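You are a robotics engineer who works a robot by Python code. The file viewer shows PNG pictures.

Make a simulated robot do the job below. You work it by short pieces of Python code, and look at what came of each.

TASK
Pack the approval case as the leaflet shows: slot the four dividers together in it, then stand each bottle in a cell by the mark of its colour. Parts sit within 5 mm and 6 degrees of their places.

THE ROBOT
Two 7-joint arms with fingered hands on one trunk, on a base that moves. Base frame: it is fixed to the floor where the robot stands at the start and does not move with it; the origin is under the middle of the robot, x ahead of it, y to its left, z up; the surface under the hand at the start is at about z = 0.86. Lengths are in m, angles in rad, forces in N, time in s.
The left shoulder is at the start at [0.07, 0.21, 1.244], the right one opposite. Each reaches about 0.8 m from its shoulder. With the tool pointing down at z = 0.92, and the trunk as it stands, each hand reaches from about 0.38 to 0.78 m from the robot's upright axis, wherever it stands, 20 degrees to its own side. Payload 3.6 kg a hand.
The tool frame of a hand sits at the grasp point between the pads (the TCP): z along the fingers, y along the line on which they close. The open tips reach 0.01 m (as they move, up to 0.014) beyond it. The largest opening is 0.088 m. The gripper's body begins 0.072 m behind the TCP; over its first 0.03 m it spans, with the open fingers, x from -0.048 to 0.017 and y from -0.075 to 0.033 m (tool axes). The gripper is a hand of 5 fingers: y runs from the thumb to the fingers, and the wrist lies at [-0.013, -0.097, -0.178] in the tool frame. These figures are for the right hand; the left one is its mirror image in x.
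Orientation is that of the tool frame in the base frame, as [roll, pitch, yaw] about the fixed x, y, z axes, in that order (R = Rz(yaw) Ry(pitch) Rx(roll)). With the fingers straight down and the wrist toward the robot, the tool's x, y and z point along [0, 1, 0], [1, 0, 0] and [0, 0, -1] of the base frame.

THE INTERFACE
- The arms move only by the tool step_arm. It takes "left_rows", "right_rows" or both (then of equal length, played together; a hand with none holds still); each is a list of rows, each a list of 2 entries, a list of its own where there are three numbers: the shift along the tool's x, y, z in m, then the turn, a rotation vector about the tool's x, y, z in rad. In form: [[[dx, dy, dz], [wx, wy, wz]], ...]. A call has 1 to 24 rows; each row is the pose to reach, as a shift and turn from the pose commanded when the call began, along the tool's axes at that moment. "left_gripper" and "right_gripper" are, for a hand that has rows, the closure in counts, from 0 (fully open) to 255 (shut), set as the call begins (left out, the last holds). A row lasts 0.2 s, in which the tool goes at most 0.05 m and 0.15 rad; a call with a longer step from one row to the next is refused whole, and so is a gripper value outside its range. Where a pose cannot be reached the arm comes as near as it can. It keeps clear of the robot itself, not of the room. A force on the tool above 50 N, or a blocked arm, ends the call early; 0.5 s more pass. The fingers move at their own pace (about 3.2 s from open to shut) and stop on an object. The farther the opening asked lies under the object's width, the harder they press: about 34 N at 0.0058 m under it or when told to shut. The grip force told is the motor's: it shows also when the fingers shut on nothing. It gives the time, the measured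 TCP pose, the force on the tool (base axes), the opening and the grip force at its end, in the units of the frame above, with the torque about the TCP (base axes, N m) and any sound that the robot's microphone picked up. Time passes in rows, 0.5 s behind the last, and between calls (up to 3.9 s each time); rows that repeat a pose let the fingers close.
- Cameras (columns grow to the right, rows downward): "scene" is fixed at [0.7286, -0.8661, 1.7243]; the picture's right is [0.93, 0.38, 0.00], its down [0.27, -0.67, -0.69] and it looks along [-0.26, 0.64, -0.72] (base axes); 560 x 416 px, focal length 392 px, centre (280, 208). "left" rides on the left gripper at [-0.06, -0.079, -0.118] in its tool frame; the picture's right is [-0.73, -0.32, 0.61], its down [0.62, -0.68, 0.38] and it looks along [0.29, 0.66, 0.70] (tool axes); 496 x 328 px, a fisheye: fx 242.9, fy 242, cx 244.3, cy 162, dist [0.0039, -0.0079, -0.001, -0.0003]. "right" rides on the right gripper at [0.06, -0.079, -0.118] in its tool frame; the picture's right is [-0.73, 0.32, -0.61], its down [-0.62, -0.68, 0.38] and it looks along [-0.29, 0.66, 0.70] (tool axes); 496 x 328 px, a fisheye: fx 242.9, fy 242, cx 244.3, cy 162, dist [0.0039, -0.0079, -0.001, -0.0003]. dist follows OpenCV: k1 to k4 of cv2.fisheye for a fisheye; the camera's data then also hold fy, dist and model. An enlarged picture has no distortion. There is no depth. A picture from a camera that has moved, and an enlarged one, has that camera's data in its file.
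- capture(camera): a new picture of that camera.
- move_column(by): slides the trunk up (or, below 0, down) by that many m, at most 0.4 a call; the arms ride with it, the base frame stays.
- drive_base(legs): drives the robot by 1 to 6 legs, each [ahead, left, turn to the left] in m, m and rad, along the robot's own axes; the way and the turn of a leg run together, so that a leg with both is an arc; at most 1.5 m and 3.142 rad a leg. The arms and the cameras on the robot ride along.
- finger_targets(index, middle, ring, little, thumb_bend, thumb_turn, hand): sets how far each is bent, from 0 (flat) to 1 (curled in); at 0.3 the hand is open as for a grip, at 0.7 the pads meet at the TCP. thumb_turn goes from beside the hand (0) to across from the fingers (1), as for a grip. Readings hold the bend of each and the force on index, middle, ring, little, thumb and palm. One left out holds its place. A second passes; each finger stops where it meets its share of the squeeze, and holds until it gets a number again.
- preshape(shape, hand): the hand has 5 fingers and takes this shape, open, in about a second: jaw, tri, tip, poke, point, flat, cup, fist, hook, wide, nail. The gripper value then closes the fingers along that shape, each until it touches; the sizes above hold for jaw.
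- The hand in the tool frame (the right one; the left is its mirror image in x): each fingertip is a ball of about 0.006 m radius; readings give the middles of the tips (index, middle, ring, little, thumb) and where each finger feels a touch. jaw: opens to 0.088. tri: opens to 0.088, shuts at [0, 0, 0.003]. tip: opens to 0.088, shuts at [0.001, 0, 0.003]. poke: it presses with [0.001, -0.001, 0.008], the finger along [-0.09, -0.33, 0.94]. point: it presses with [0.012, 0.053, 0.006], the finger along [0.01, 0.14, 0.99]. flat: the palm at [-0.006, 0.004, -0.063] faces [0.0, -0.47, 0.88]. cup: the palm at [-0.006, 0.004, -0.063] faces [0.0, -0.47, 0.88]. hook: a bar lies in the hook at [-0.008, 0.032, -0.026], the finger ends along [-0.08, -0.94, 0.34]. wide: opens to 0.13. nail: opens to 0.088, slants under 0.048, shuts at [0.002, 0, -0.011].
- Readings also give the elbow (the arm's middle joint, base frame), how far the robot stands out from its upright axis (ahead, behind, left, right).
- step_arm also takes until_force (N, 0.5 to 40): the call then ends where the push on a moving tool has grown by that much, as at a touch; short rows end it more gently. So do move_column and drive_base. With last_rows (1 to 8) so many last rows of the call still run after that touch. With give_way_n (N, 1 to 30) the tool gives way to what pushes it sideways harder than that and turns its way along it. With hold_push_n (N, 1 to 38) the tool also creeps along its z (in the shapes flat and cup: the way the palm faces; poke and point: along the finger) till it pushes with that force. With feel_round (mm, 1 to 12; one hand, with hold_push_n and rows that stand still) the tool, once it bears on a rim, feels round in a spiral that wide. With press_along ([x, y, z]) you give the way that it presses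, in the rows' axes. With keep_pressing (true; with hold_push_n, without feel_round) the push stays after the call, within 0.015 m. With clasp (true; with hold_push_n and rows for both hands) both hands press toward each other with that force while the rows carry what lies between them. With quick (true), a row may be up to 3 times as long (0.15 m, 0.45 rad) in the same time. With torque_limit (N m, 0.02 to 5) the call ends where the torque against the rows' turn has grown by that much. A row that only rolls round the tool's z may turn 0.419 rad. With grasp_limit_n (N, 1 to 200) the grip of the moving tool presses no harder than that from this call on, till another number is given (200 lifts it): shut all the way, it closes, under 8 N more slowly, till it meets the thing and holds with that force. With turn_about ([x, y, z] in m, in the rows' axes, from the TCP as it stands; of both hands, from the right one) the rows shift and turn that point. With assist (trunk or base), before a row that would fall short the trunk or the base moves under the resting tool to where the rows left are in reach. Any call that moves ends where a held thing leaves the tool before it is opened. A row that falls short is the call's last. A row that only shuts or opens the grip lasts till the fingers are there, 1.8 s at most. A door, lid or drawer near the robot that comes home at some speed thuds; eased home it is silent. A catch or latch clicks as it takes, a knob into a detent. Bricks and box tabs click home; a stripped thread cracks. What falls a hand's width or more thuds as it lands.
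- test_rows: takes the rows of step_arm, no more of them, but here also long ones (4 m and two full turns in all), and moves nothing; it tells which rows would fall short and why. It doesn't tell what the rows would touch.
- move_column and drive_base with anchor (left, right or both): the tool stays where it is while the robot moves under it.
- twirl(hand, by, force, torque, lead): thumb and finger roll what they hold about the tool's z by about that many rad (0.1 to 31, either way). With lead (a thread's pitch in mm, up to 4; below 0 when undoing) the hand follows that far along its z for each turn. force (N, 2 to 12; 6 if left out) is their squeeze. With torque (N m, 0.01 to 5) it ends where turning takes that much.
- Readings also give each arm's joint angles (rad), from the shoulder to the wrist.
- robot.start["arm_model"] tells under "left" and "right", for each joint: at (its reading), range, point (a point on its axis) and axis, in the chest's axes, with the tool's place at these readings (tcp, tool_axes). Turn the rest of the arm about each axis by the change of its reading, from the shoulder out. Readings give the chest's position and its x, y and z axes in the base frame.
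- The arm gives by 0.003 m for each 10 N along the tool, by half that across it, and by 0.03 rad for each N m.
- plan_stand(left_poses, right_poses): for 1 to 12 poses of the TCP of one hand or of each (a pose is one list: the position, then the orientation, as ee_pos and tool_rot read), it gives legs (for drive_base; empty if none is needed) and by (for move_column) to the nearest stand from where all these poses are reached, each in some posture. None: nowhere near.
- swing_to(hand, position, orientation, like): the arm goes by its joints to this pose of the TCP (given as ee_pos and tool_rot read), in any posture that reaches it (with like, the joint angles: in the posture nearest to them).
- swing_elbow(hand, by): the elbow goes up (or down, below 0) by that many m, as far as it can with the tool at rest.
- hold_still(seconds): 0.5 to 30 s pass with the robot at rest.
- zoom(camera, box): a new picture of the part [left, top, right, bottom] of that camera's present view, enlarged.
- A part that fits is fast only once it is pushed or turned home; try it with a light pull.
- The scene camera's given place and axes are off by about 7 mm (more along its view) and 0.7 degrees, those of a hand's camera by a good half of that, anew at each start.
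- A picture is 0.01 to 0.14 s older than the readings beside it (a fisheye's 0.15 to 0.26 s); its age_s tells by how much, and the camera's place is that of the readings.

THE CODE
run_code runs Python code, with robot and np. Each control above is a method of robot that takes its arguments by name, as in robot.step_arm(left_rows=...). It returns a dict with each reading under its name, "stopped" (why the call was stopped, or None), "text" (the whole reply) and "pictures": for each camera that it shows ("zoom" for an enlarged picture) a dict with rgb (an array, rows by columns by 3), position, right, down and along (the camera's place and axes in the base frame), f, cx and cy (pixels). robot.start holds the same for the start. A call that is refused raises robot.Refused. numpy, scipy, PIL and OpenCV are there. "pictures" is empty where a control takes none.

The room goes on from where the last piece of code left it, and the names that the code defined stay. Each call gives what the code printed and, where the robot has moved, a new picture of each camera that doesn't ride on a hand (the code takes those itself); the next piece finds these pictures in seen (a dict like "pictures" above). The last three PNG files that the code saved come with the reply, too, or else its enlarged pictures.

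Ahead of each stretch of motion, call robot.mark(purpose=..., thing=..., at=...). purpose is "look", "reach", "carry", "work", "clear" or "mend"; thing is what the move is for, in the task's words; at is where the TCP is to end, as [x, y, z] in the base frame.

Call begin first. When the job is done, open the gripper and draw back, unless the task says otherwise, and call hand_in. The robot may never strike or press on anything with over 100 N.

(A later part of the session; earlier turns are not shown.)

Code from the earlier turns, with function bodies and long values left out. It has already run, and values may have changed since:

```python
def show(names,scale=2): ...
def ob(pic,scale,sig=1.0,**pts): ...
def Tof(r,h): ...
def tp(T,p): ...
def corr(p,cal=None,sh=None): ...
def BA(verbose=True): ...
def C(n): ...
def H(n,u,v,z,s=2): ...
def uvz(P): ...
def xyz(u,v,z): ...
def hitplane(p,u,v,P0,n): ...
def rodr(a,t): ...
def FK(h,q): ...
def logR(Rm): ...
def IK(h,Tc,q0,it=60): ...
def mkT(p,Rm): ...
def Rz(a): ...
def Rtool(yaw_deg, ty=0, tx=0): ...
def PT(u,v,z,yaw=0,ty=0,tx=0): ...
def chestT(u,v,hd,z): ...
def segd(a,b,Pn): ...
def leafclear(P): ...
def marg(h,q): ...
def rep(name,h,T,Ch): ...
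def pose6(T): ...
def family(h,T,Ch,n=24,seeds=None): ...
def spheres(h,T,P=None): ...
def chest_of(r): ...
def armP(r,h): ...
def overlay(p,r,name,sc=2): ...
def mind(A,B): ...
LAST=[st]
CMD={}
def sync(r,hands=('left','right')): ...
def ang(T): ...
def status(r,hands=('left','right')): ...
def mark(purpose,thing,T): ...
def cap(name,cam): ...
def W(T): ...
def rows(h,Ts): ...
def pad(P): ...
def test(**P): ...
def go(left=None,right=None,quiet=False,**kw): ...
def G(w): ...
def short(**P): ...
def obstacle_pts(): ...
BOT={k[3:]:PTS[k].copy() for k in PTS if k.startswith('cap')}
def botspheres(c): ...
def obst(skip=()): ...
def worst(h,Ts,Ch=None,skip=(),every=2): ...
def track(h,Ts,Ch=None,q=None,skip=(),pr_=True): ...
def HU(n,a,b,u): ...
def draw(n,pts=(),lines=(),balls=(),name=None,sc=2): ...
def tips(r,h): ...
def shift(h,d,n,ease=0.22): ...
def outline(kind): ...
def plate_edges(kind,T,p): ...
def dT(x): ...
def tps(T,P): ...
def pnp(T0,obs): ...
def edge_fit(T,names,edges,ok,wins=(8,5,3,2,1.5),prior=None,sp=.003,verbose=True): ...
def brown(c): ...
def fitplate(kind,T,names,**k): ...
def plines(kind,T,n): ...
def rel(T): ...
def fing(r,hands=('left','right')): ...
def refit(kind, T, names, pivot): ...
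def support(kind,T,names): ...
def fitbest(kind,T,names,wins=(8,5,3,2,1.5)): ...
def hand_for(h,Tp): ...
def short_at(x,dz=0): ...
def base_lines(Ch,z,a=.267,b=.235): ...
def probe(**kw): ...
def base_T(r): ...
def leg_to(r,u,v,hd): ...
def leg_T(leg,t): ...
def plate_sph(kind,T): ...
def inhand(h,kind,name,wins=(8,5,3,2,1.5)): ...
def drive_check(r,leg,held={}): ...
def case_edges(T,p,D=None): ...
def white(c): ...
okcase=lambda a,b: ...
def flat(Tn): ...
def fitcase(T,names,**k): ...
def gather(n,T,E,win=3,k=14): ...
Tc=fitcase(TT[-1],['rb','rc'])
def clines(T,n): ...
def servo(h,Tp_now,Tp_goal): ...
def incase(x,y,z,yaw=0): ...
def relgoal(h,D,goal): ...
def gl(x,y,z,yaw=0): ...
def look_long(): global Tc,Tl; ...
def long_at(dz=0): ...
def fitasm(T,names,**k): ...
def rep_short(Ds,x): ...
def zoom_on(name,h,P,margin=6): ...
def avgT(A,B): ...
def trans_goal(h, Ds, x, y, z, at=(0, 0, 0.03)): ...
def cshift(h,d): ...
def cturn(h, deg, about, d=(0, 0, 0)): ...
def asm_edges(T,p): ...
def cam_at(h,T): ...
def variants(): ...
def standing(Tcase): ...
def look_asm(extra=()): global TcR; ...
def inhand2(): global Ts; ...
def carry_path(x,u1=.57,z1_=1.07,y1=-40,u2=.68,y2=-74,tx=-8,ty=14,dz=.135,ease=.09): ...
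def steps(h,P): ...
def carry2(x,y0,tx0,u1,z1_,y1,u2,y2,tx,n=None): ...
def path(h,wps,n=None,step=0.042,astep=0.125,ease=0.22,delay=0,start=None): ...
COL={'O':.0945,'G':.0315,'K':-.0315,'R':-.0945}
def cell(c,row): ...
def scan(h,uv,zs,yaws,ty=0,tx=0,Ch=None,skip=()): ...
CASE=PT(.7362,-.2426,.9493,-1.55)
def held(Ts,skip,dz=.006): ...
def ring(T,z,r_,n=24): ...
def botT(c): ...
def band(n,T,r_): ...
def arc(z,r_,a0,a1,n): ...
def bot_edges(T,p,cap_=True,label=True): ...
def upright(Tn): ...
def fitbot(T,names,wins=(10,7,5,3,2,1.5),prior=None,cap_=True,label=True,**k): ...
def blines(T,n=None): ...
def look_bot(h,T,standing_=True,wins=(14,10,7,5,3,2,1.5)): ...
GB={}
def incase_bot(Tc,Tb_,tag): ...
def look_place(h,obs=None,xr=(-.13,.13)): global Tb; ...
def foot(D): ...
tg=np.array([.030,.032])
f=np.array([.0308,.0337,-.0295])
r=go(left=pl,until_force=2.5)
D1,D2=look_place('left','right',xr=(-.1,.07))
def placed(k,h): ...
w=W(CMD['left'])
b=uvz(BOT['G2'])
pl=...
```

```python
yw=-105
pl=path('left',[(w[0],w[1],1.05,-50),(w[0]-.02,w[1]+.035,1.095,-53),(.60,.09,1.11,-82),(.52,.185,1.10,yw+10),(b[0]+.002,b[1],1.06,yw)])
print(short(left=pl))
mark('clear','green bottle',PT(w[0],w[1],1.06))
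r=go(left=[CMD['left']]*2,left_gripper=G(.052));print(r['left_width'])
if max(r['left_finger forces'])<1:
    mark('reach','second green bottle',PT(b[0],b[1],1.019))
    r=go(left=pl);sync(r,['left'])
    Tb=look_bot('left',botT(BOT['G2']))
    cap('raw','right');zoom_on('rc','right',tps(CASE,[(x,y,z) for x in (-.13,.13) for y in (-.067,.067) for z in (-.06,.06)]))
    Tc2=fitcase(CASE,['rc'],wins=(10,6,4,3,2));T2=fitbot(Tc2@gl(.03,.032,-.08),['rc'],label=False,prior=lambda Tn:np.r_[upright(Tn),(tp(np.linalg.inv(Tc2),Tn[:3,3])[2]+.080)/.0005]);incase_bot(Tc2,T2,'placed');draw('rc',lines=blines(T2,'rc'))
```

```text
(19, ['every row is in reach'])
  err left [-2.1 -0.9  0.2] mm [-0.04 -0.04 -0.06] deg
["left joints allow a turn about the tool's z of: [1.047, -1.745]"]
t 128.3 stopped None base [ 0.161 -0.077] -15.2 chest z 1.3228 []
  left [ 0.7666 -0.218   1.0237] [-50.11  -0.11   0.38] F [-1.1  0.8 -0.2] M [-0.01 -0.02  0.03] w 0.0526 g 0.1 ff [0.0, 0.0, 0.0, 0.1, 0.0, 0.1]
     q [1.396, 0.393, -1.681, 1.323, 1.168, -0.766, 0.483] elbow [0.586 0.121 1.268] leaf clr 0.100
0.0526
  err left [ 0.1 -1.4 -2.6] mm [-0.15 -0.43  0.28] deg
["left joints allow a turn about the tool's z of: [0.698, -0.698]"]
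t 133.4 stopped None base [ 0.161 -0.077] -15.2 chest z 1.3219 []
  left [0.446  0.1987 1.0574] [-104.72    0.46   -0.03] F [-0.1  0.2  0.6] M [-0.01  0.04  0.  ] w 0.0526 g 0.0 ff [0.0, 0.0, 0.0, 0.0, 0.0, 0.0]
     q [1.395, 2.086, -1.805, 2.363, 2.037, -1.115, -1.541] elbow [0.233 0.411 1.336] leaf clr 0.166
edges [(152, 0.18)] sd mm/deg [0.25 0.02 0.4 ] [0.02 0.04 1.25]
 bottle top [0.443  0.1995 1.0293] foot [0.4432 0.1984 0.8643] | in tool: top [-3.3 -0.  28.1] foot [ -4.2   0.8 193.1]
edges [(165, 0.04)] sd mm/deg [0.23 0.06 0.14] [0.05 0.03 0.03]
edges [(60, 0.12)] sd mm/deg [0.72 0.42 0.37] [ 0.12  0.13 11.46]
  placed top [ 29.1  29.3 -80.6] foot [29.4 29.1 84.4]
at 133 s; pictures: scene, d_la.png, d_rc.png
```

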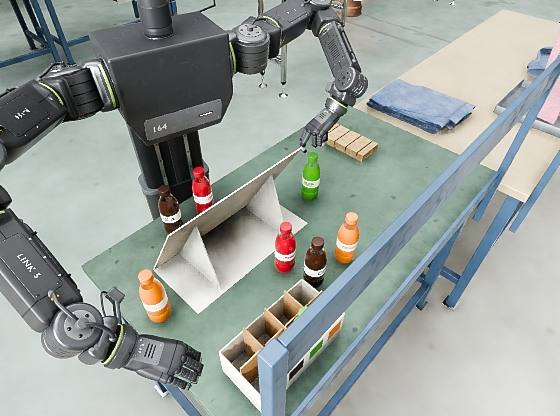

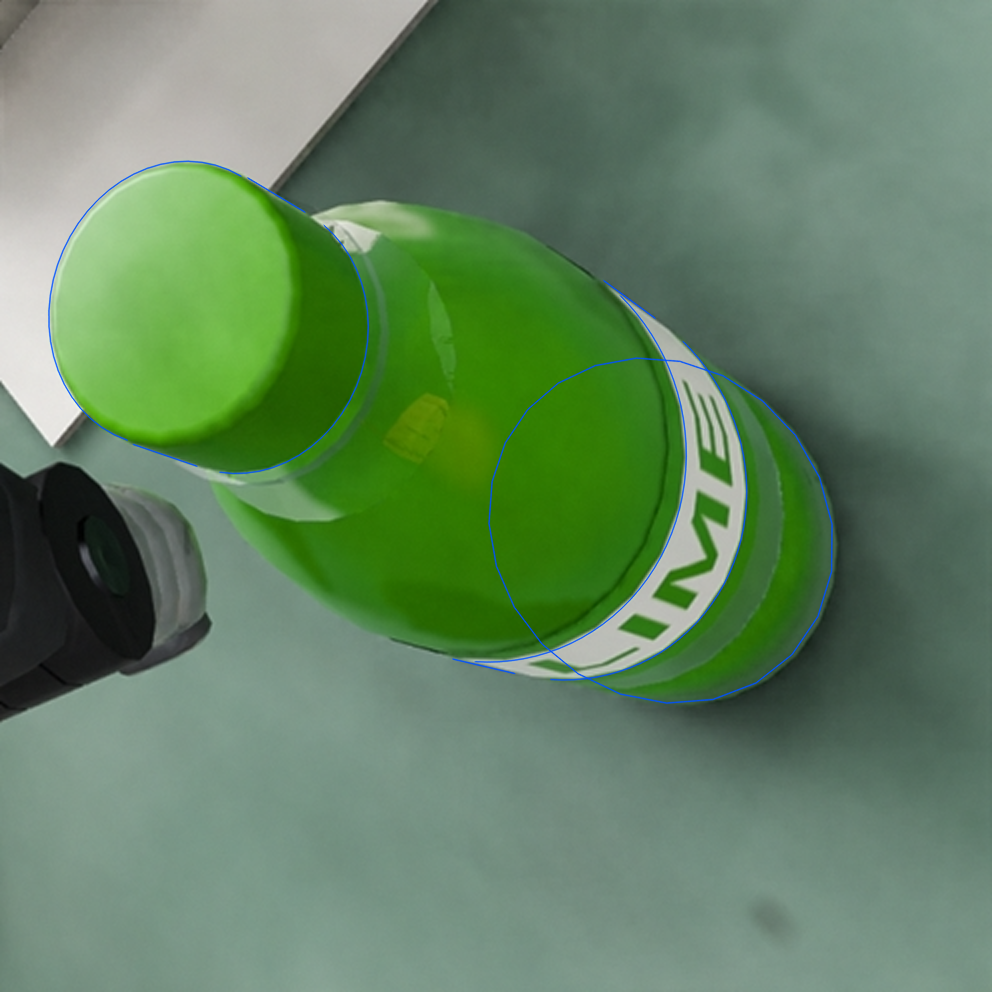

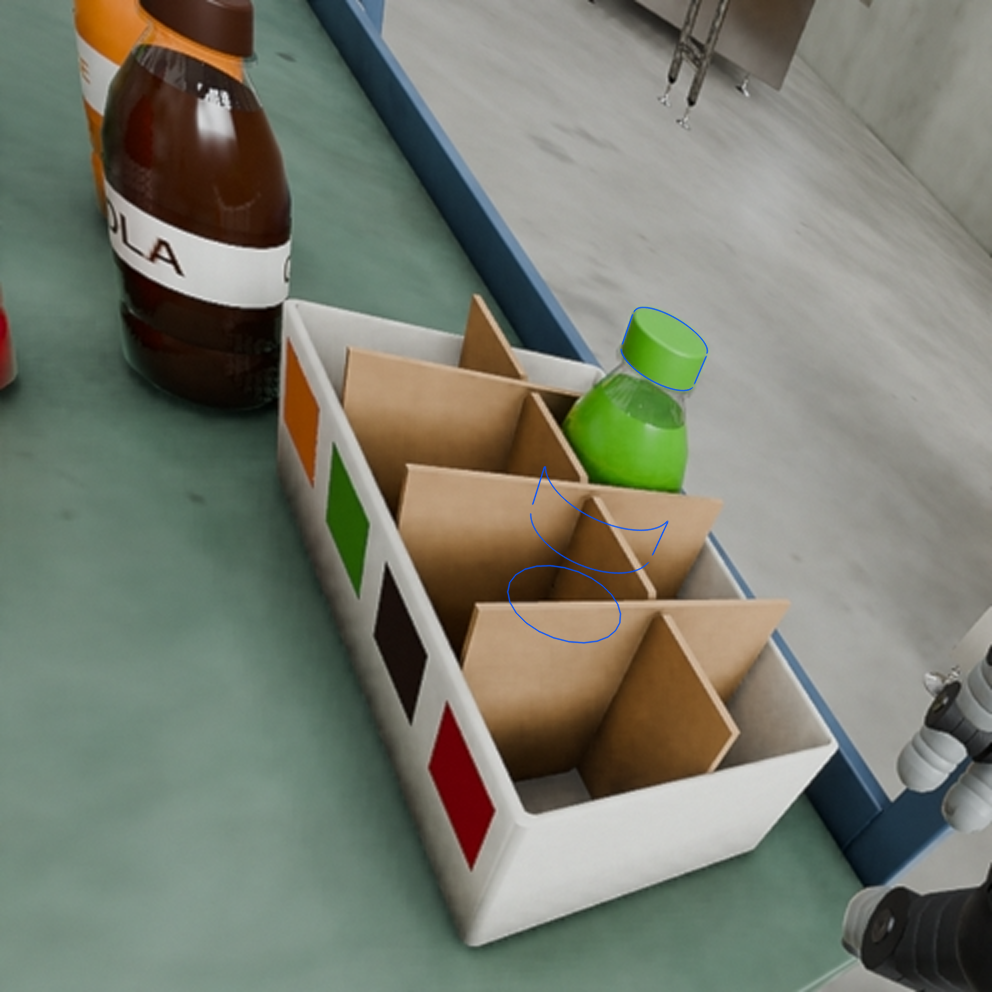

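```python
def look_bot(h,T,standing_=True,wins=(14,10,7,5,3,2,1.5)):
    s=h[0];cap(s+'aw',h);zoom_on(s+'a',h,np.concatenate(blines(T)),8)
    pri=(lambda Tn:np.r_[upright(Tn),np.full(12,(Tn[2,3]-1.0262)/.0015)]) if standing_ else None
    Tn=fitbot(T,[s+'a'],wins,pri);draw(s+'a',lines=blines(Tn,s+'a'))
    g=np.linalg.inv(Tof(LAST[0],h))@Tn
    print(' bottle top',uvz(Tn[:3,3]),'foot',uvz(tp(Tn,(0,0,.165))),'| in tool: top',(g[:3,3]*1000).round(1),'foot',(tp(g,(0,0,.165))*1000).round(1))
    return Tn
def take(h,b,yw,ty=0,tx=0):
    global r,Tb
    w=W(CMD[h]);pl=path(h,[(b[0],b[1],min(w[2]-.01,1.04),yw,ty,tx),(b[0],b[1],1.0195,yw,ty,tx)],n=4)
    r=go(**{h:pl});sync(r,[h]);Tb=look_bot(h,PT(b[0],b[1],1.026));e=Tb[:3,3]-CMD[h][:3,3];print('  off',(uvz(e)*1000).round(1))
    if np.linalg.norm(e[:2])>.006: print('not centred');return False
    T=CMD[h].copy();d=np.r_[e[:2],1.0195-T[2,3]]
    if np.linalg.norm(d)>.002: T[:3,3]+=.8*d
    r=go(**{h:[T]*5,h+'_gripper':255},grasp_limit_n=20);sync(r,[h]);fing(r,[h])
    Tb=look_bot(h,Tb,False);GB[h]=np.linalg.inv(CMD[h])@Tb;ZP[h]=CMD[h][2,3];return True
ZP={}
take('left',(.4436,.1985),-105)
```

```text
err left [-0.9 -0.5 -1.4] mm [ 0.01  0.17 -0.18] deg
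["left joints allow a turn about the tool's z of: [0.873, -0.873]"]
t 134.8 stopped None base [ 0.161 -0.077] -15.2 chest z 1.3221 []
  left [0.4427 0.198  1.0181] [-105.18   -0.17   -0.03] F [-1.  -0.3 -0.1] M [0.01 0.02 0.01] w 0.0526 g 0.0 ff [0.0, 0.1, 0.0, 0.1, 0.0, 0.1]
     q [1.393, 2.014, -1.95, 2.307, 1.979, -1.018, -1.588] elbow [0.246 0.416 1.33 ] leaf clr 0.148
edges [(143, 0.17)] sd mm/deg [0.16 0.12 0.26] [0.03 0.04 1.62]
 bottle top [0.4423 0.1996 1.0265] foot [0.4428 0.1993 0.8615] | in tool: top [-0.8 -1.4 -8.4] foot [  0.2  -1.3 156.6]
  off [-0.4  1.6  8.4]
  err left [-1.3 -2.1 -1.3] mm [-0.08  0.14  0.  ] deg
["left joints allow a turn about the tool's z of: [0.873, -0.873]"]
t 136.4 stopped None base [ 0.161 -0.077] -15.2 chest z 1.3221 []
  left [0.4411 0.1972 1.0179] [-105.18   -0.29   -0.15] F [ 0.3 -1.   0.4] M [ 0.01 -0.03  0.02] w 0.0228 g 14.1 ff [4.4, 5.9, 0.0, 0.0, 9.7, 0.0]
     q [1.391, 2.019, -1.948, 2.309, 1.979, -1.019, -1.592] elbow [0.247 0.415 1.33 ] leaf clr 0.149
left bend [0.62, 0.62, 0.96, 0.97, 0.57, 1.0] ff [4.4, 5.9, 0.0, 0.0, 9.7, 0.0] 
  tips [[-0.0075, 0.0146, 0.0026], [0.0072, 0.0144, 0.0024], [0.0209, -0.0062, -0.0472], [0.0299, -0.0065, -0.0533], [0.0002, -0.0208, 0.0018]] 
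  touch [[-0.0066, 0.011, 0.0025], [0.0063, 0.0119, 0.0025], None, None, [0.0008, -0.0169, 0.002]]
edges [(129, 0.14)] sd mm/deg [0.03 0.23 0.29] [0.05 0.03 1.78]
 bottle top [0.4441 0.2    1.0276] foot [0.4442 0.1988 0.8626] | in tool: top [ 2.1 -3.5 -9.7] foot [  3.4  -2.8 155.3]
at 136 s; pictures: scene, d_la.png
```

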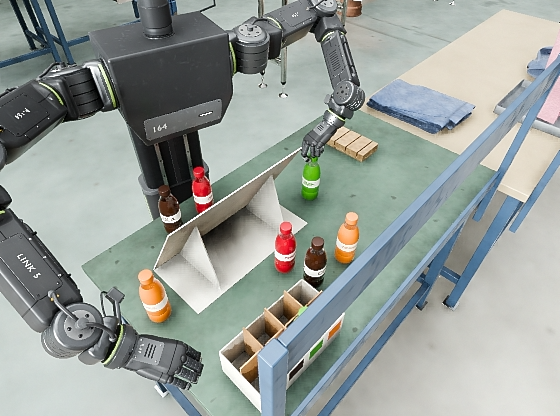

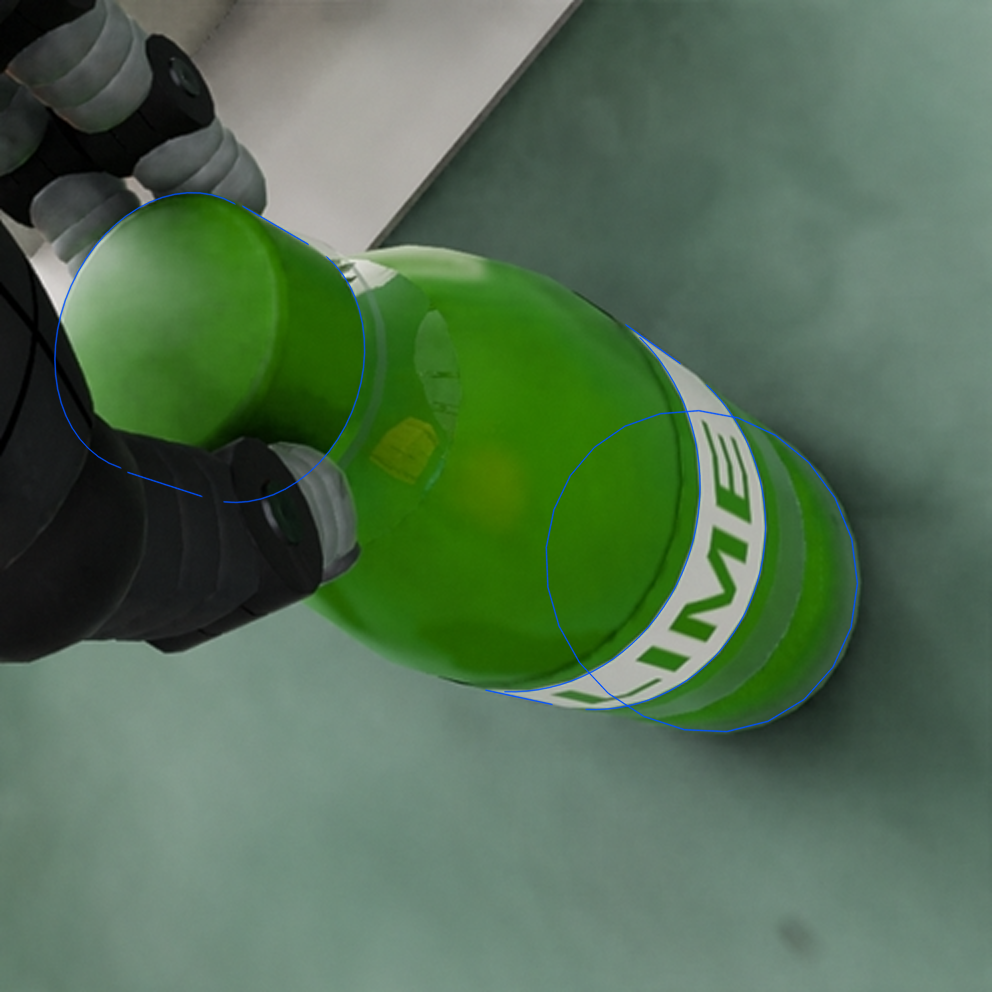

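```python
def look_place(h,obs=None,xr=(-.1,.07)):
    global Tb,Tc
    s=h[0];Tb=look_bot(h,Tof(LAST[0],h)@GB[h],False);GB[h]=np.linalg.inv(Tof(LAST[0],h))@Tb
    zoom_on(s+'b',h,tps(CASE,[(x,y,z) for x in xr for y in (-.067,.067) for z in (-.025,.03)]))
    Tc=fitasm(CASE,[s+'b'],wins=(8,6,4,3,2));print('  case',W(Tc));D=incase_bot(Tc,Tb,'own cam');incase_bot(CASE,Tb,'own cam, fixed case')
    draw(s+'b',lines=blines(Tb,s+'b')+[tps(Tc,e) for e in asm_edges(Tc,C(s+'b'))]);D2=None
    if obs:
        s=obs[0];cap(s+'aw',obs);zoom_on(s+'c',obs,tps(CASE,[(x,y,z) for x in (-.13,.13) for y in (-.067,.067) for z in (-.025,.06)]))
        Tc2=fitcase(CASE,[s+'c'],wins=(10,6,4,3,2));print('  case',W(Tc2))
        zoom_on(s+'b',obs,np.concatenate(blines(Tc2@D)+[ring(Tc2@D,.19,.04)]),4)
        T2=fitbot(Tc2@D,[s+'b'],(14,10,7,5,3,2,1.5));D2=incase_bot(Tc2,T2,'other cam')
        draw(s+'b',lines=blines(T2,s+'b')+[tps(Tc2,e) for e in asm_edges(Tc2,C(s+'b'))])
    return D,D2
w=W(CMD['left']);c=cell('G',-1)+[0,-.003,0]
pl=path('left',[(w[0],w[1],1.045,yw),(w[0]+.04,w[1]-.003,1.11,yw+8),(.57,.13,1.195,-84),(.615,.03,1.212,-70),(c[0]-.025,c[1]+.065,1.21,-54),(c[0],c[1],1.152,-50)],n=22)
o,q=track('left',pl,skip=('G2',),pr_=False);print(steps('left',pl),o.min(0),o[:,2].max(),held(pl,('G2',)).min());sh=short(left=pl);print(sh)
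if sh[1]==['every row is in reach']:
    mark('carry','second green bottle',PT(c[0],c[1],1.022))
    r=go(left=pl);sync(r,['left']);fing(r,['left'])
    D1,D2=look_place('left','right')
```

```text
(np.float64(0.037403435838085856), np.float64(0.08701908602296332)) [0.0461 0.1327 0.     0.1432] 4.6346684051147465e-05 0.015
(22, ['every row is in reach'])
  err left [-1.3  1.6  2.9] mm [ 0.11 -0.28 -0.11] deg
["left joints allow a turn about the tool's z of: [1.396, -1.92]"]
t 142.0 stopped None base [ 0.161 -0.077] -15.2 chest z 1.3211 []
  left [ 0.7042 -0.2116  1.1549] [-50.11   0.29  -0.09] F [-1.1  0.7 -3.1] M [-0.04  0.    0.01] w 0.0181 g 19.6 ff [8.7, 10.6, 0.0, 0.0, 18.1, 0.0]
     q [1.553, 0.518, -1.51, 1.719, 1.171, -1.093, 0.668] elbow [0.584 0.16  1.321] leaf clr 0.138
left bend [0.62, 0.61, 1.0, 1.0, 0.58, 1.0] ff [8.7, 10.6, 0.0, 0.0, 18.1, 0.0] 
  tips [[-0.0077, 0.014, 0.0031], [0.0059, 0.015, 0.0031], [0.0206, -0.004, -0.0552], [0.0307, -0.0042, -0.0593], [0.0, -0.0203, 0.003]] 
  touch [[-0.007, 0.0105, 0.0027], [0.0063, 0.0116, 0.0041], None, None, [0.0013, -0.0153, 0.0031]]
edges [(132, 0.15)] sd mm/deg [0.04 0.2  0.24] [0.05 0.02 5.61]
 bottle top [ 0.7054 -0.2098  1.1618] foot [ 0.7036 -0.2109  0.9968] | in tool: top [ 2.1 -0.7 -6.9] foot [ -0.8  -1.3 158.1]
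edges [(510, 0.16)] sd mm/deg [0.02 0.02 0.06] [0.03 0.03 0.01]
  case [ 0.7361 -0.243   0.949  -1.6248 -0.0212  0.2399]
  own cam top [  32.3  -32.5 -212.7] foot [ 31.2 -33.6 -47.7]
  own cam, fixed case top [  32.   -31.7 -212.5] foot [ 30.8 -33.5 -47.5]
edges [(136, 0.04)] sd mm/deg [0.21 0.05 0.12] [0.05 0.03 0.03]
  case [ 0.7374 -0.2426  0.9505 -1.6109 -0.0282  0.0703]
edges [(93, 0.07)] sd mm/deg [0.7  0.08 0.21] [ 0.07  0.19 11.46]
  other cam top [  35.6  -30.2 -210.2] foot [ 33.2 -32.9 -45.2]
at 142 s; pictures: scene, d_la.png, d_lb.png, d_rb.png
```

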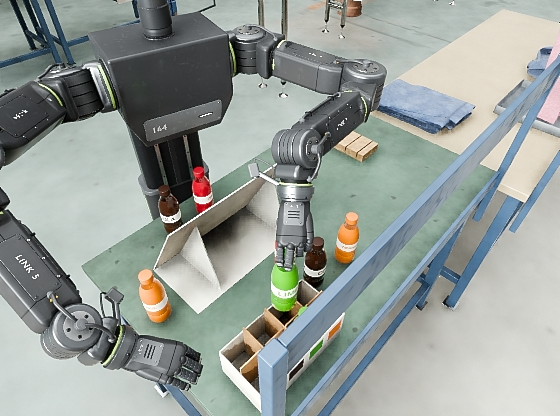

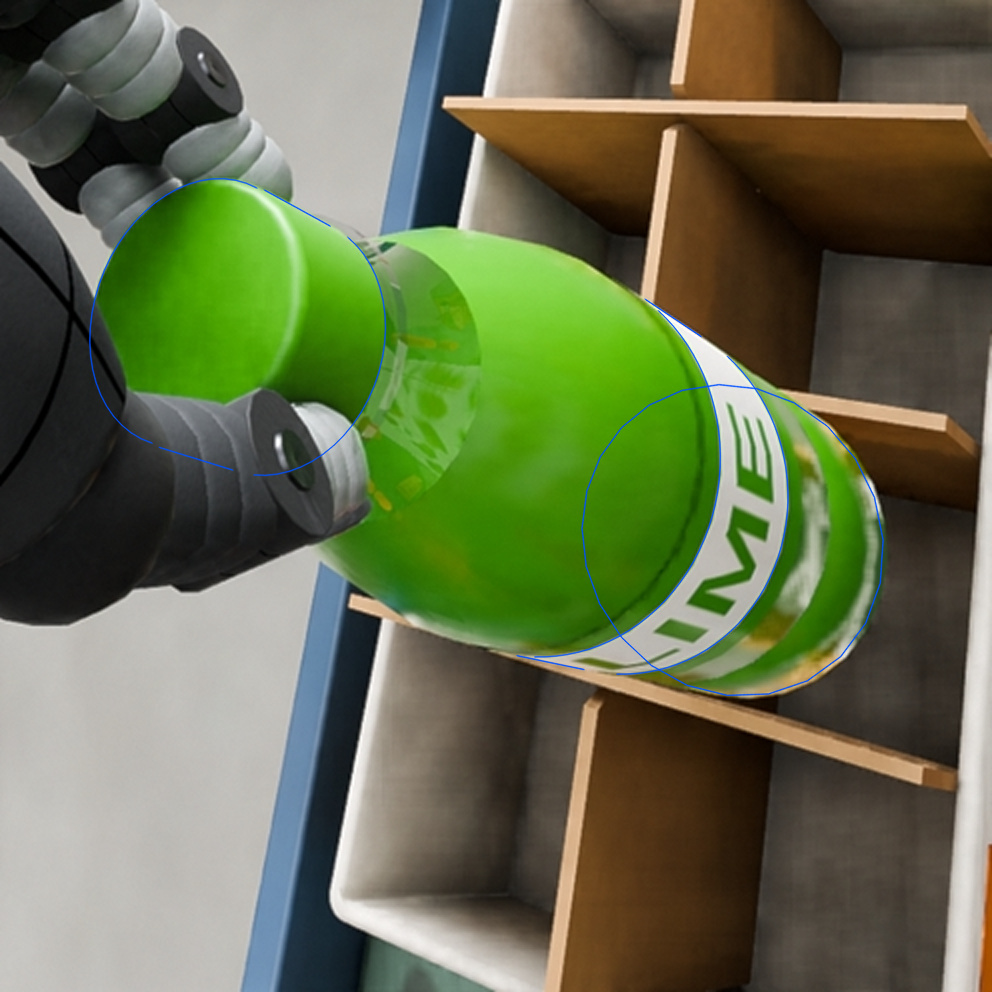

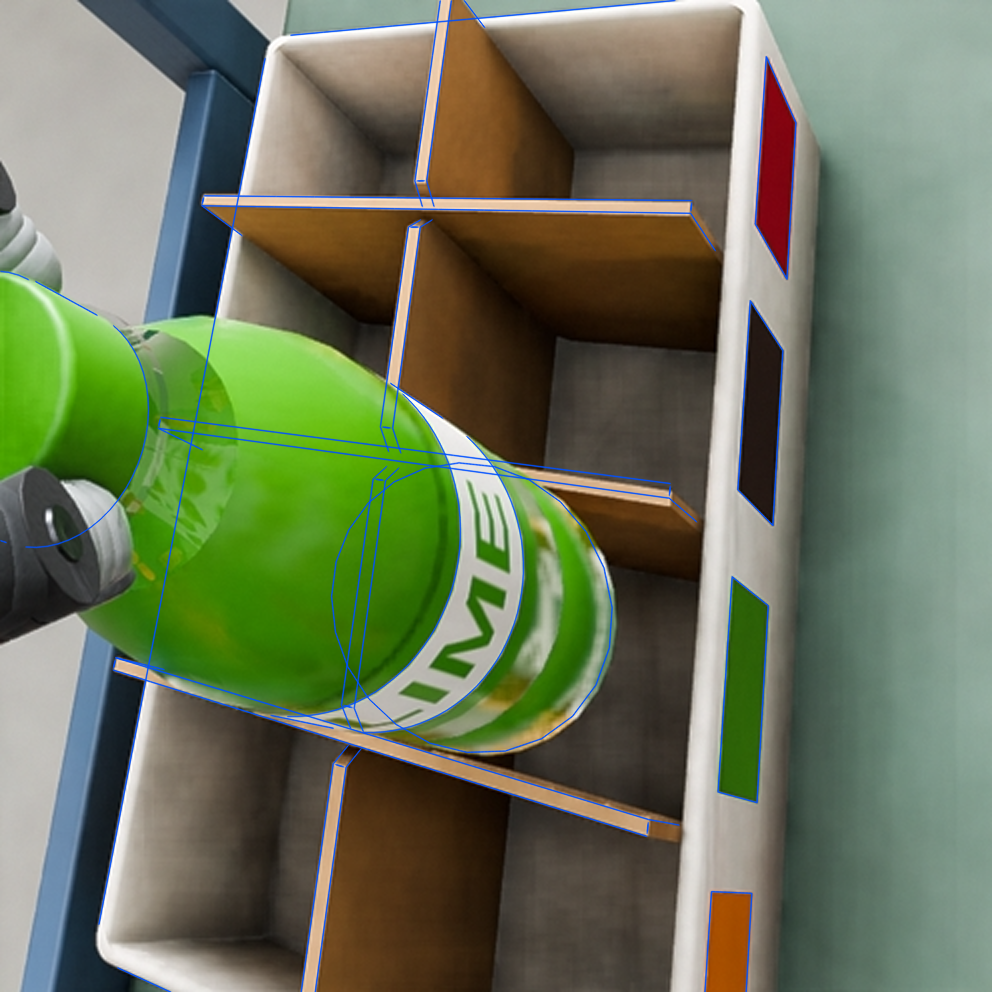

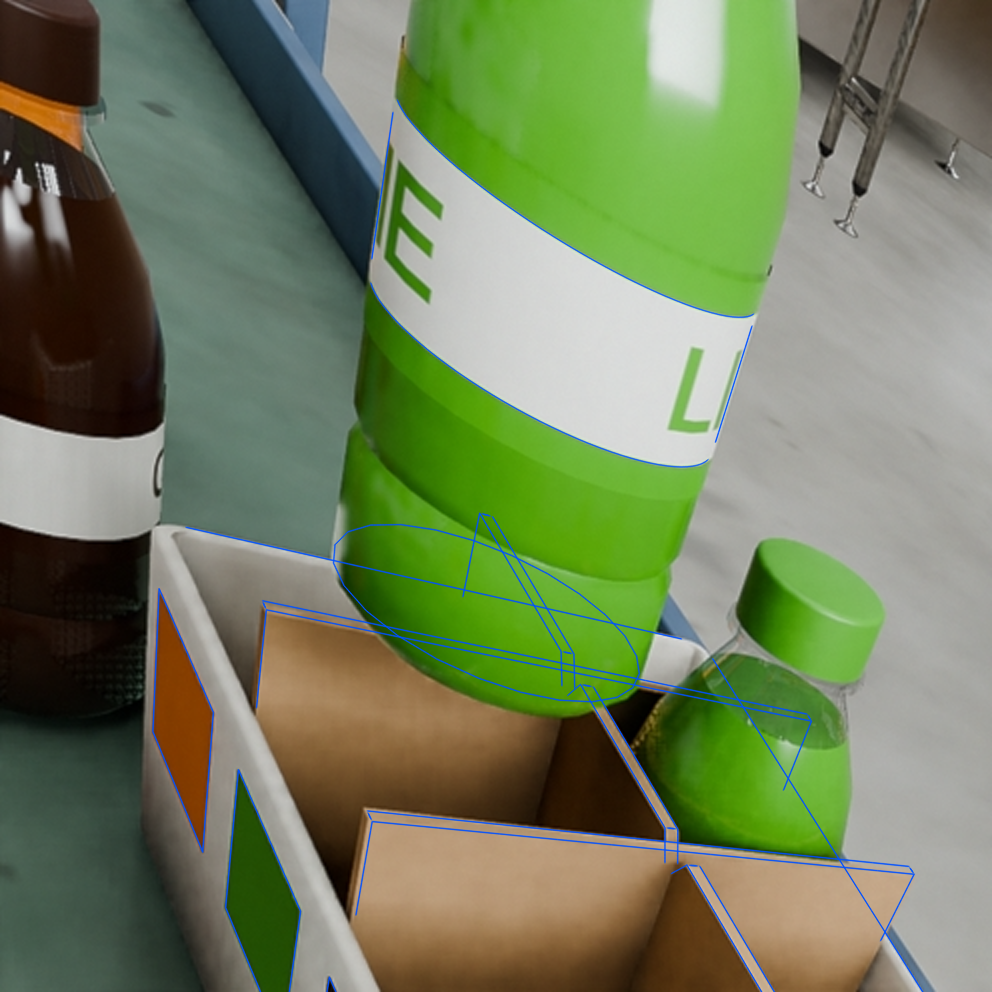

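```python
def lower(h,f,tg,tg2=None):
    global r
    f=np.array(f);tg=np.array(tg);tg2=tg if tg2 is None else np.array(tg2)
    zs=[z for z in (-.038,-.028,-.016,0,.015,.03,.045,.06,.072,.080,.084,.087,.090) if z>f[2]+.004]
    pl=[cshift(h,np.r_[(tg+(tg2-tg)*np.clip((z-.01)/.05,0,1)-f[:2])*(.7 if i==0 else 1),z-f[2]]) for i,z in enumerate(zs)]
    z0=CMD[h][2,3];r=go(**{h:pl},until_force=2.5);sync(r,[h]);dep=f[2]+z0-CMD[h][2,3]
    print('foot depth %.4f'%dep,'tcp in case',(tp(np.linalg.inv(CASE),CMD[h][:3,3])*1000).round(1),'above pick %.4f'%(CMD[h][2,3]-ZP[h]))
    s=h[0];cap(s+'aw',h);zoom_on(s+'a',h,np.concatenate(blines(CMD[h]@GB[h])),20);show([s+'a']);return dep
lower('left',(.0312,-.0332,-.0465),(.031,-.032))
```

```text
err left [3.7 0.4 5.1] mm [0. 0. 0.] deg
["left joints allow a turn about the tool's z of: [1.571, -1.92]", "stopped in row 13 (left hand): the force on the tool changed by as much as was asked; the commanded pose now lies on the row's line, as far along as the tool got"]
t 148.4 stopped stopped in row 13 (left hand): the force on the tool changed by as much as was asked; the commanded pose now lies on the row's line, as far along as the tool got base [ 0.161 -0.077] -15.2 chest z 1.3213 []
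  left [ 0.7091 -0.2114  1.0235] [-50.11   0.29  -0.09] F [-0.3 -0.1 -2. ] M [-0.02 -0.07 -0.01] w 0.0183 g 20.0 ff [9.6, 10.6, 0.0, 0.0, 19.0, 0.0]
     q [1.323, 0.49, -1.611, 1.625, 0.925, -0.894, 0.71] elbow [0.576 0.154 1.25 ] leaf clr 0.091
foot depth 0.0849 tcp in case [ 30.4 -27.9 -74.2] above pick 0.0056
at 148 s; pictures: scene, v0_la.png
```

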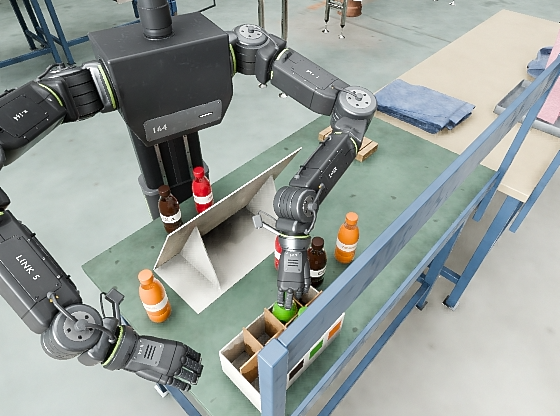

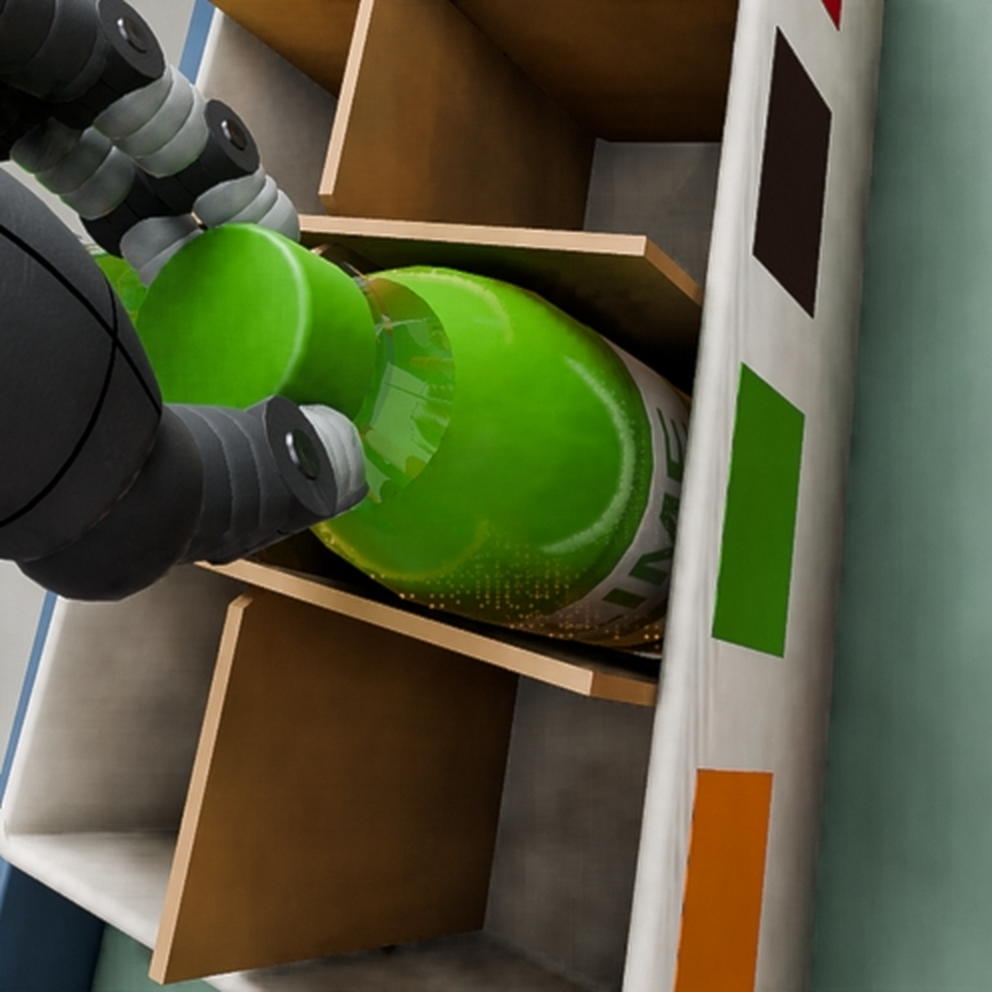

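```python
placed('G2','left')
def check_placed(obs,items):
    s=obs[0];cap(s+'aw',obs);zoom_on(s+'c',obs,tps(CASE,[(x,y,z) for x in (-.13,.13) for y in (-.067,.067) for z in (-.06,.06)]))
    Tc2=fitcase(CASE,[s+'c'],wins=(10,6,4,3,2));print('case',W(Tc2));Ln=[]
    for k,row in items:
        T2=fitbot(Tc2@gl(COL[k],row*.0315,-.08),[s+'c'],label=False,prior=lambda Tn:np.r_[upright(Tn),np.full(6,(tp(np.linalg.inv(Tc2),Tn[:3,3])[2]+.0805)/.001)],verbose=False);incase_bot(Tc2,T2,k+str(row));Ln+=[tps(T2,e) for e in bot_edges(T2,C(s+'c'),True,False)]
    draw(s+'c',lines=Ln)
def okpath(h,pl,skip,carry=None,q=None):
    o,q=track(h,pl,skip=skip,pr_=False,q=q);sh=short(**{h:pl});hc=held(pl,carry).min() if carry else 1
    print(h,len(pl),np.round(steps(h,pl),3),'min hand/arm/err/marg',o.min(0),'err',o[:,2].max().round(4),'held',hc,sh,q.round(2))
    return sh[1]==['every row is in reach'] and o[:,:2].min()>.02 and o[:,2].max()<.001 and hc>.01 and len(pl)<=24
w=W(CMD['left']);b=uvz(BOT['O1']);yw=-62
pl=path('left',[(w[0],w[1],1.05,-50),(w[0]-.004,w[1]+.035,1.088,-51),(b[0]+.004,b[1]-.04,1.088,-60),(b[0],b[1]-.001,1.06,yw)])
if okpath('left',pl,('G2','O1')):
    mark('clear','second green bottle',PT(w[0],w[1],1.06))
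    r=go(left=[CMD['left']]*2,left_gripper=G(.052));print(r['left_width'])
    if max(r['left_finger forces'])<1:
        mark('reach','orange bottle',PT(b[0],b[1],1.019))
        r=go(left=pl);sync(r,['left'])
        Tb=look_bot('left',botT(BOT['O1']))
        check_placed('right',[('G',1),('G',-1)])
```

```text
left 11 [0.04  0.032] min hand/arm/err/marg [0.019  0.0896 0.     0.4341] err 0.0002 held 1 (11, ['every row is in reach']) [ 1.35  1.37 -1.6   2.01  1.58 -0.74 -0.25]
at 148 s; pictures: scene
```

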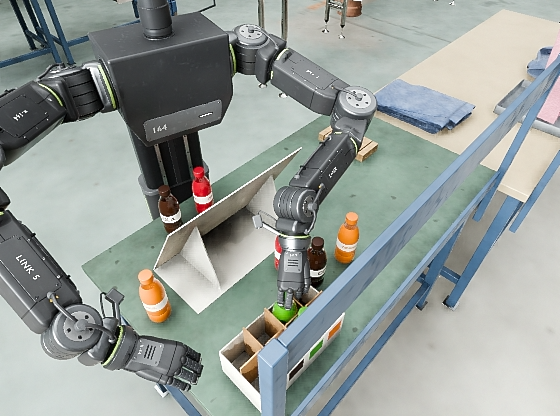

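```python
def okpath(h,pl,skip,carry=None,q=None):
    o,q=track(h,pl,skip=skip,pr_=False,q=q);sh=short(**{h:pl});hc=held(pl,carry).min() if carry else 1
    print(h,len(pl),np.round(steps(h,pl),3),'min hand/arm/err/marg',o.min(0),'at',o.argmin(0),'err',o[:,2].max().round(4),'held',hc,sh,q.round(2))
    return sh[1]==['every row is in reach'] and o[:,:2].min()>.015 and o[:,2].max()<.001 and hc>.01 and len(pl)<=24
if okpath('left',pl,('G2','O1')):
    mark('clear','second green bottle',PT(w[0],w[1],1.06))
    r=go(left=[CMD['left']]*2,left_gripper=G(.052));print(r['left_width'])
    if max(r['left_finger forces'])<1:
        mark('reach','orange bottle',PT(b[0],b[1],1.019))
        r=go(left=pl);sync(r,['left'])
        Tb=look_bot('left',botT(BOT['O1']))
        check_placed('right',[('G',1),('G',-1)])
```

```text
left 11 [0.04  0.032] min hand/arm/err/marg [0.019  0.0896 0.     0.4341] at [0 0 1 2] err 0.0002 held 1 (11, ['every row is in reach']) [ 1.35  1.37 -1.6   2.01  1.58 -0.74 -0.25]
  err left [-0.4  0.4  0.3] mm [0. 0. 0.] deg
["left joints allow a turn about the tool's z of: [1.571, -1.92]"]
t 150.1 stopped None base [ 0.161 -0.077] -15.2 chest z 1.3214 []
  left [ 0.7087 -0.211   1.0238] [-50.11   0.29  -0.09] F [0.9 0.5 0.5] M [-0.04  0.    0.05] w 0.052 g 0.0 ff [0.0, 0.0, 0.0, 0.1, 0.1, 0.0]
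     q [1.323, 0.49, -1.611, 1.623, 0.925, -0.894, 0.71] elbow [0.576 0.154 1.25 ] leaf clr 0.091
0.052
  err left [-3.3  0.  -0.3] mm [-0.34  0.08 -0.03] deg
["left joints allow a turn about the tool's z of: [1.745, -1.222]"]
t 153.6 stopped None base [ 0.161 -0.077] -15.2 chest z 1.3214 []
  left [0.673  0.0734 1.0597] [-62.03  -0.23  -0.26] F [0.5 0.2 0.4] M [-0.03  0.02  0.03] w 0.052 g 0.0 ff [0.0, 0.2, 0.0, 0.1, 0.1, 0.0]
     q [1.293, 1.379, -1.539, 2.014, 1.574, -0.738, -0.255] elbow [0.437 0.372 1.298] leaf clr 0.147
edges [(154, 0.18)] sd mm/deg [0.1  0.23 0.38] [0.04 0.02 3.33]
 bottle top [0.6756 0.0724 1.0285] foot [0.6761 0.0724 0.8635] | in tool: top [ 2.   2.  31.2] foot [  3.    1.5 196.2]
edges [(163, 0.04)] sd mm/deg [0.2  0.06 0.13] [0.05 0.03 0.03]
case [ 0.7346 -0.2418  0.9485 -1.5118 -0.0225  0.0051]
  G1 top [ 29.   29.3 -80.6] foot [29.1 29.3 84.4]
  G-1 top [ 31.7 -32.2 -81. ] foot [ 35.2 -33.4  83.9]
at 154 s; pictures: scene, d_la.png, d_rc.png
```

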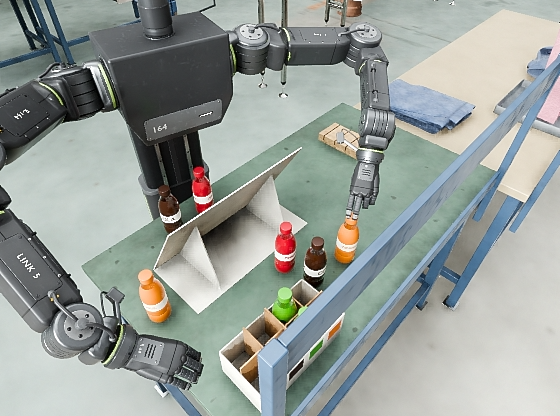

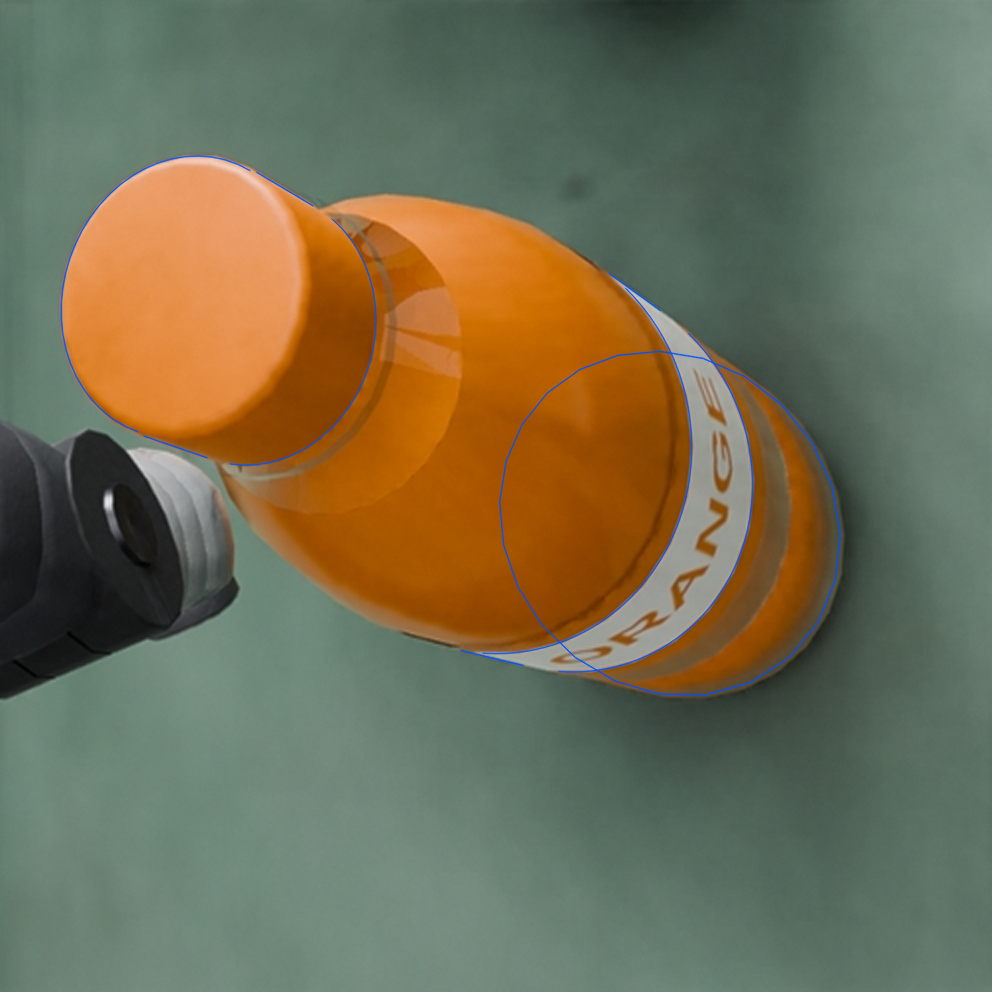

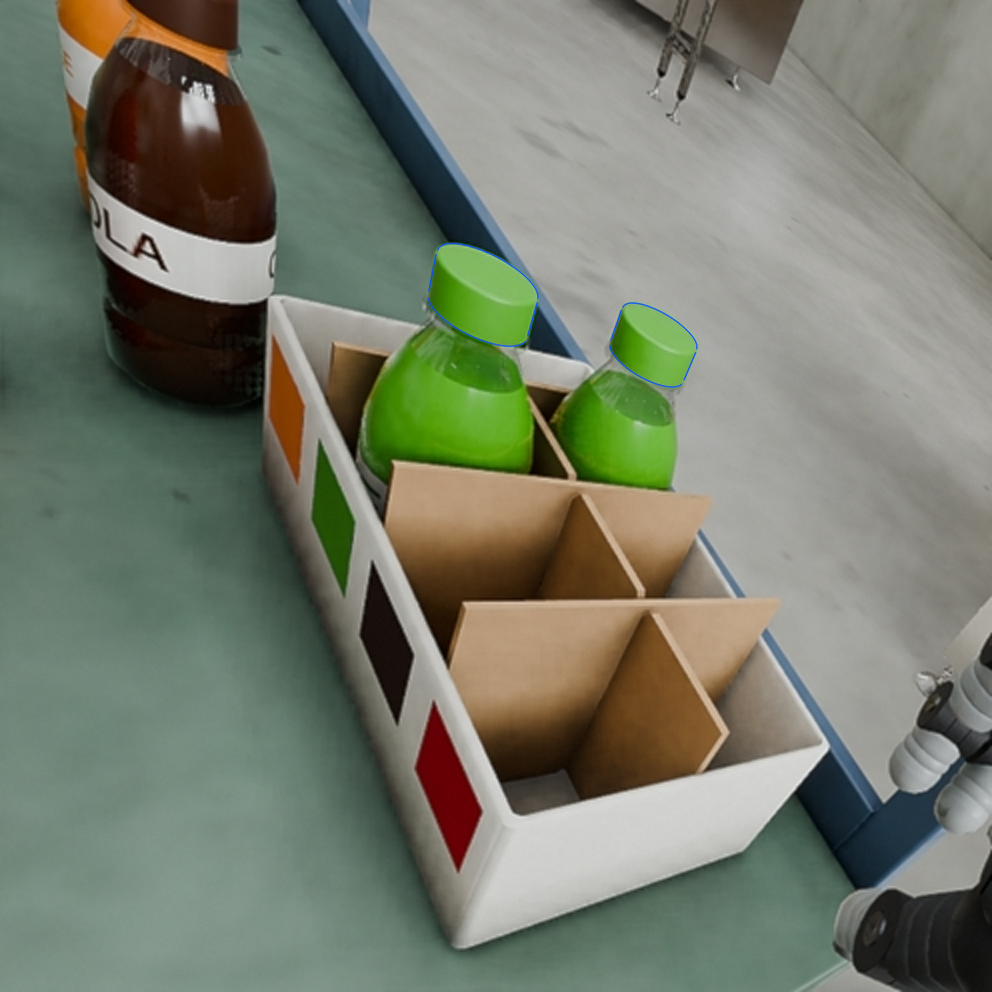

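```python
if take('left',(.6755,.0718),-62) and r['left_finger forces'][4]>5:
    w=W(CMD['left']);c=cell('O',1)+[-.001,-.002,0]
    pl=path('left',[(w[0]+.002,w[1],1.045,yw),(.725,.045,1.11,-59),(.76,-.03,1.155,-55),(c[0],c[1]+.04,1.16,-51),(c[0],c[1],1.15,-50)],n=14)
    if okpath('left',pl,('O1',),('O1',)):
        mark('carry','orange bottle',PT(c[0],c[1],1.023))
        r=go(left=pl);sync(r,['left']);fing(r,['left'])
        D1,D2=look_place('left','right',xr=(-.05,.13))
```

```text
err left [-0.5 -0.8  0.6] mm [ 0.39 -0.05 -0.03] deg
["left joints allow a turn about the tool's z of: [1.92, -2.793]"]
t 154.9 stopped None base [ 0.161 -0.077] -15.2 chest z 1.323 []
  left [0.675  0.071  1.0201] [-62.03   0.23   0.32] F [-0.  -0.8  0.7] M [-0.03 -0.    0.03] w 0.052 g 0.1 ff [0.0, 0.0, 0.1, 0.0, 0.0, 0.0]
     q [1.262, 1.333, -1.623, 1.962, 1.517, -0.644, -0.257] elbow [0.448 0.367 1.292] leaf clr 0.129
edges [(148, 0.18)] sd mm/deg [0.06 0.19 0.26] [0.04 0.02 1.43]
 bottle top [0.675  0.0735 1.0253] foot [0.6759 0.0732 0.8603] | in tool: top [ 1.2 -2.2 -5.2] foot [  1.2  -0.6 159.8]
  off [0.  2.5 5.2]
  err left [ 1.5  1.3 -1. ] mm [-0.08  0.15  0.06] deg
["left joints allow a turn about the tool's z of: [1.92, -2.793]"]
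t 156.6 stopped None base [ 0.161 -0.077] -15.2 chest z 1.323 []
  left [0.6765 0.0743 1.0186] [-61.97   0.06   0.32] F [0.  0.4 0.2] M [-0.   -0.02 -0.02] w 0.0224 g 13.8 ff [7.3, 4.2, 0.0, 0.1, 11.3, 0.0]
     q [1.258, 1.335, -1.623, 1.957, 1.525, -0.642, -0.269] elbow [0.449 0.368 1.292] leaf clr 0.130
left bend [0.61, 0.62, 0.97, 0.97, 0.57, 1.0] ff [7.3, 4.2, 0.0, 0.1, 11.3, 0.0] 
  tips [[-0.0083, 0.015, 0.0045], [0.0085, 0.0152, 0.0027], [0.0216, -0.0052, -0.0476], [0.0312, -0.006, -0.0526], [0.0, -0.0199, 0.002]] 
  touch [[-0.0076, 0.0108, 0.0036], [0.0055, 0.011, 0.0039], None, None, [-0.0007, -0.0162, 0.0026]]
edges [(137, 0.17)] sd mm/deg [0.03 0.09 0.12] [ 0.04  0.02 11.46]
 bottle top [0.6739 0.0765 1.0271] foot [0.675  0.0751 0.8621] | in tool: top [-1.3 -3.2 -8.5] foot [ -1.1  -0.5 156.5]
left 14 [0.03  0.028] min hand/arm/err/marg [0.0321 0.0862 0.     0.4172] at [10 13  1 10] err 0.0 held 0.018 (14, ['every row is in reach']) [ 1.56  0.62 -1.54  1.55  1.33 -0.99  0.38]
  err left [0.5 0.8 2.7] mm [-0.   -0.23  0.29] deg
["left joints allow a turn about the tool's z of: [1.222, -1.92]"]
t 160.8 stopped None base [ 0.161 -0.077] -15.2 chest z 1.3207 []
  left [ 0.7697 -0.1502  1.1527] [-49.71   0.17  -0.15] F [ 0.1  0.2 -2.8] M [ 0.01 -0.02  0.01] w 0.0181 g 20.3 ff [12.2, 8.5, 0.0, 0.0, 18.3, 0.1]
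     q [1.58, 0.635, -1.552, 1.576, 1.339, -0.984, 0.398] elbow [0.577 0.194 1.324] leaf clr 0.147
left bend [0.6, 0.63, 1.0, 1.0, 0.58, 1.0] ff [12.2, 8.5, 0.0, 0.0, 18.3, 0.1] 
  tips [[-0.0071, 0.0157, 0.0037], [0.0086, 0.0141, 0.0026], [0.0209, -0.0037, -0.0553], [0.031, -0.0041, -0.0584], [-0.0003, -0.019, 0.0021]] 
  touch [[-0.0064, 0.0133, 0.004], [0.0062, 0.0123, 0.003], None, None, [-0.0006, -0.0156, 0.0018]]
edges [(137, 0.15)] sd mm/deg [0.06 0.27 0.33] [0.05 0.03 2.85]
 bottle top [ 0.7666 -0.1523  1.1576] foot [ 0.7698 -0.1487  0.9927] | in tool: top [-3.7 -0.3 -5. ] foot [  0.6  -1.5 160. ]
edges [(470, 0.23)] sd mm/deg [0.02 0.04 0.07] [0.07 0.05 0.02]
  case [ 0.7368 -0.2436  0.9472 -1.6666 -0.6815  0.1385]
  own cam top [  89.6   26.7 -211.6] foot [ 95.3  30.2 -46.7]
  own cam, fixed case top [  91.    28.  -208.3] foot [ 94.7  31.1 -43.4]
edges [(159, 0.05)] sd mm/deg [0.2  0.05 0.12] [0.05 0.03 0.03]
  case [ 0.7355 -0.2427  0.95   -1.4759 -0.0136 -0.0604]
edges [(93, 0.09)] sd mm/deg [0.82 0.16 0.24] [ 0.07  0.2  11.46]
  other cam top [  95.1   29.6 -206.8] foot [ 98.2  32.3 -41.9]
at 161 s; pictures: scene, d_la.png, d_lb.png, d_rb.png
```

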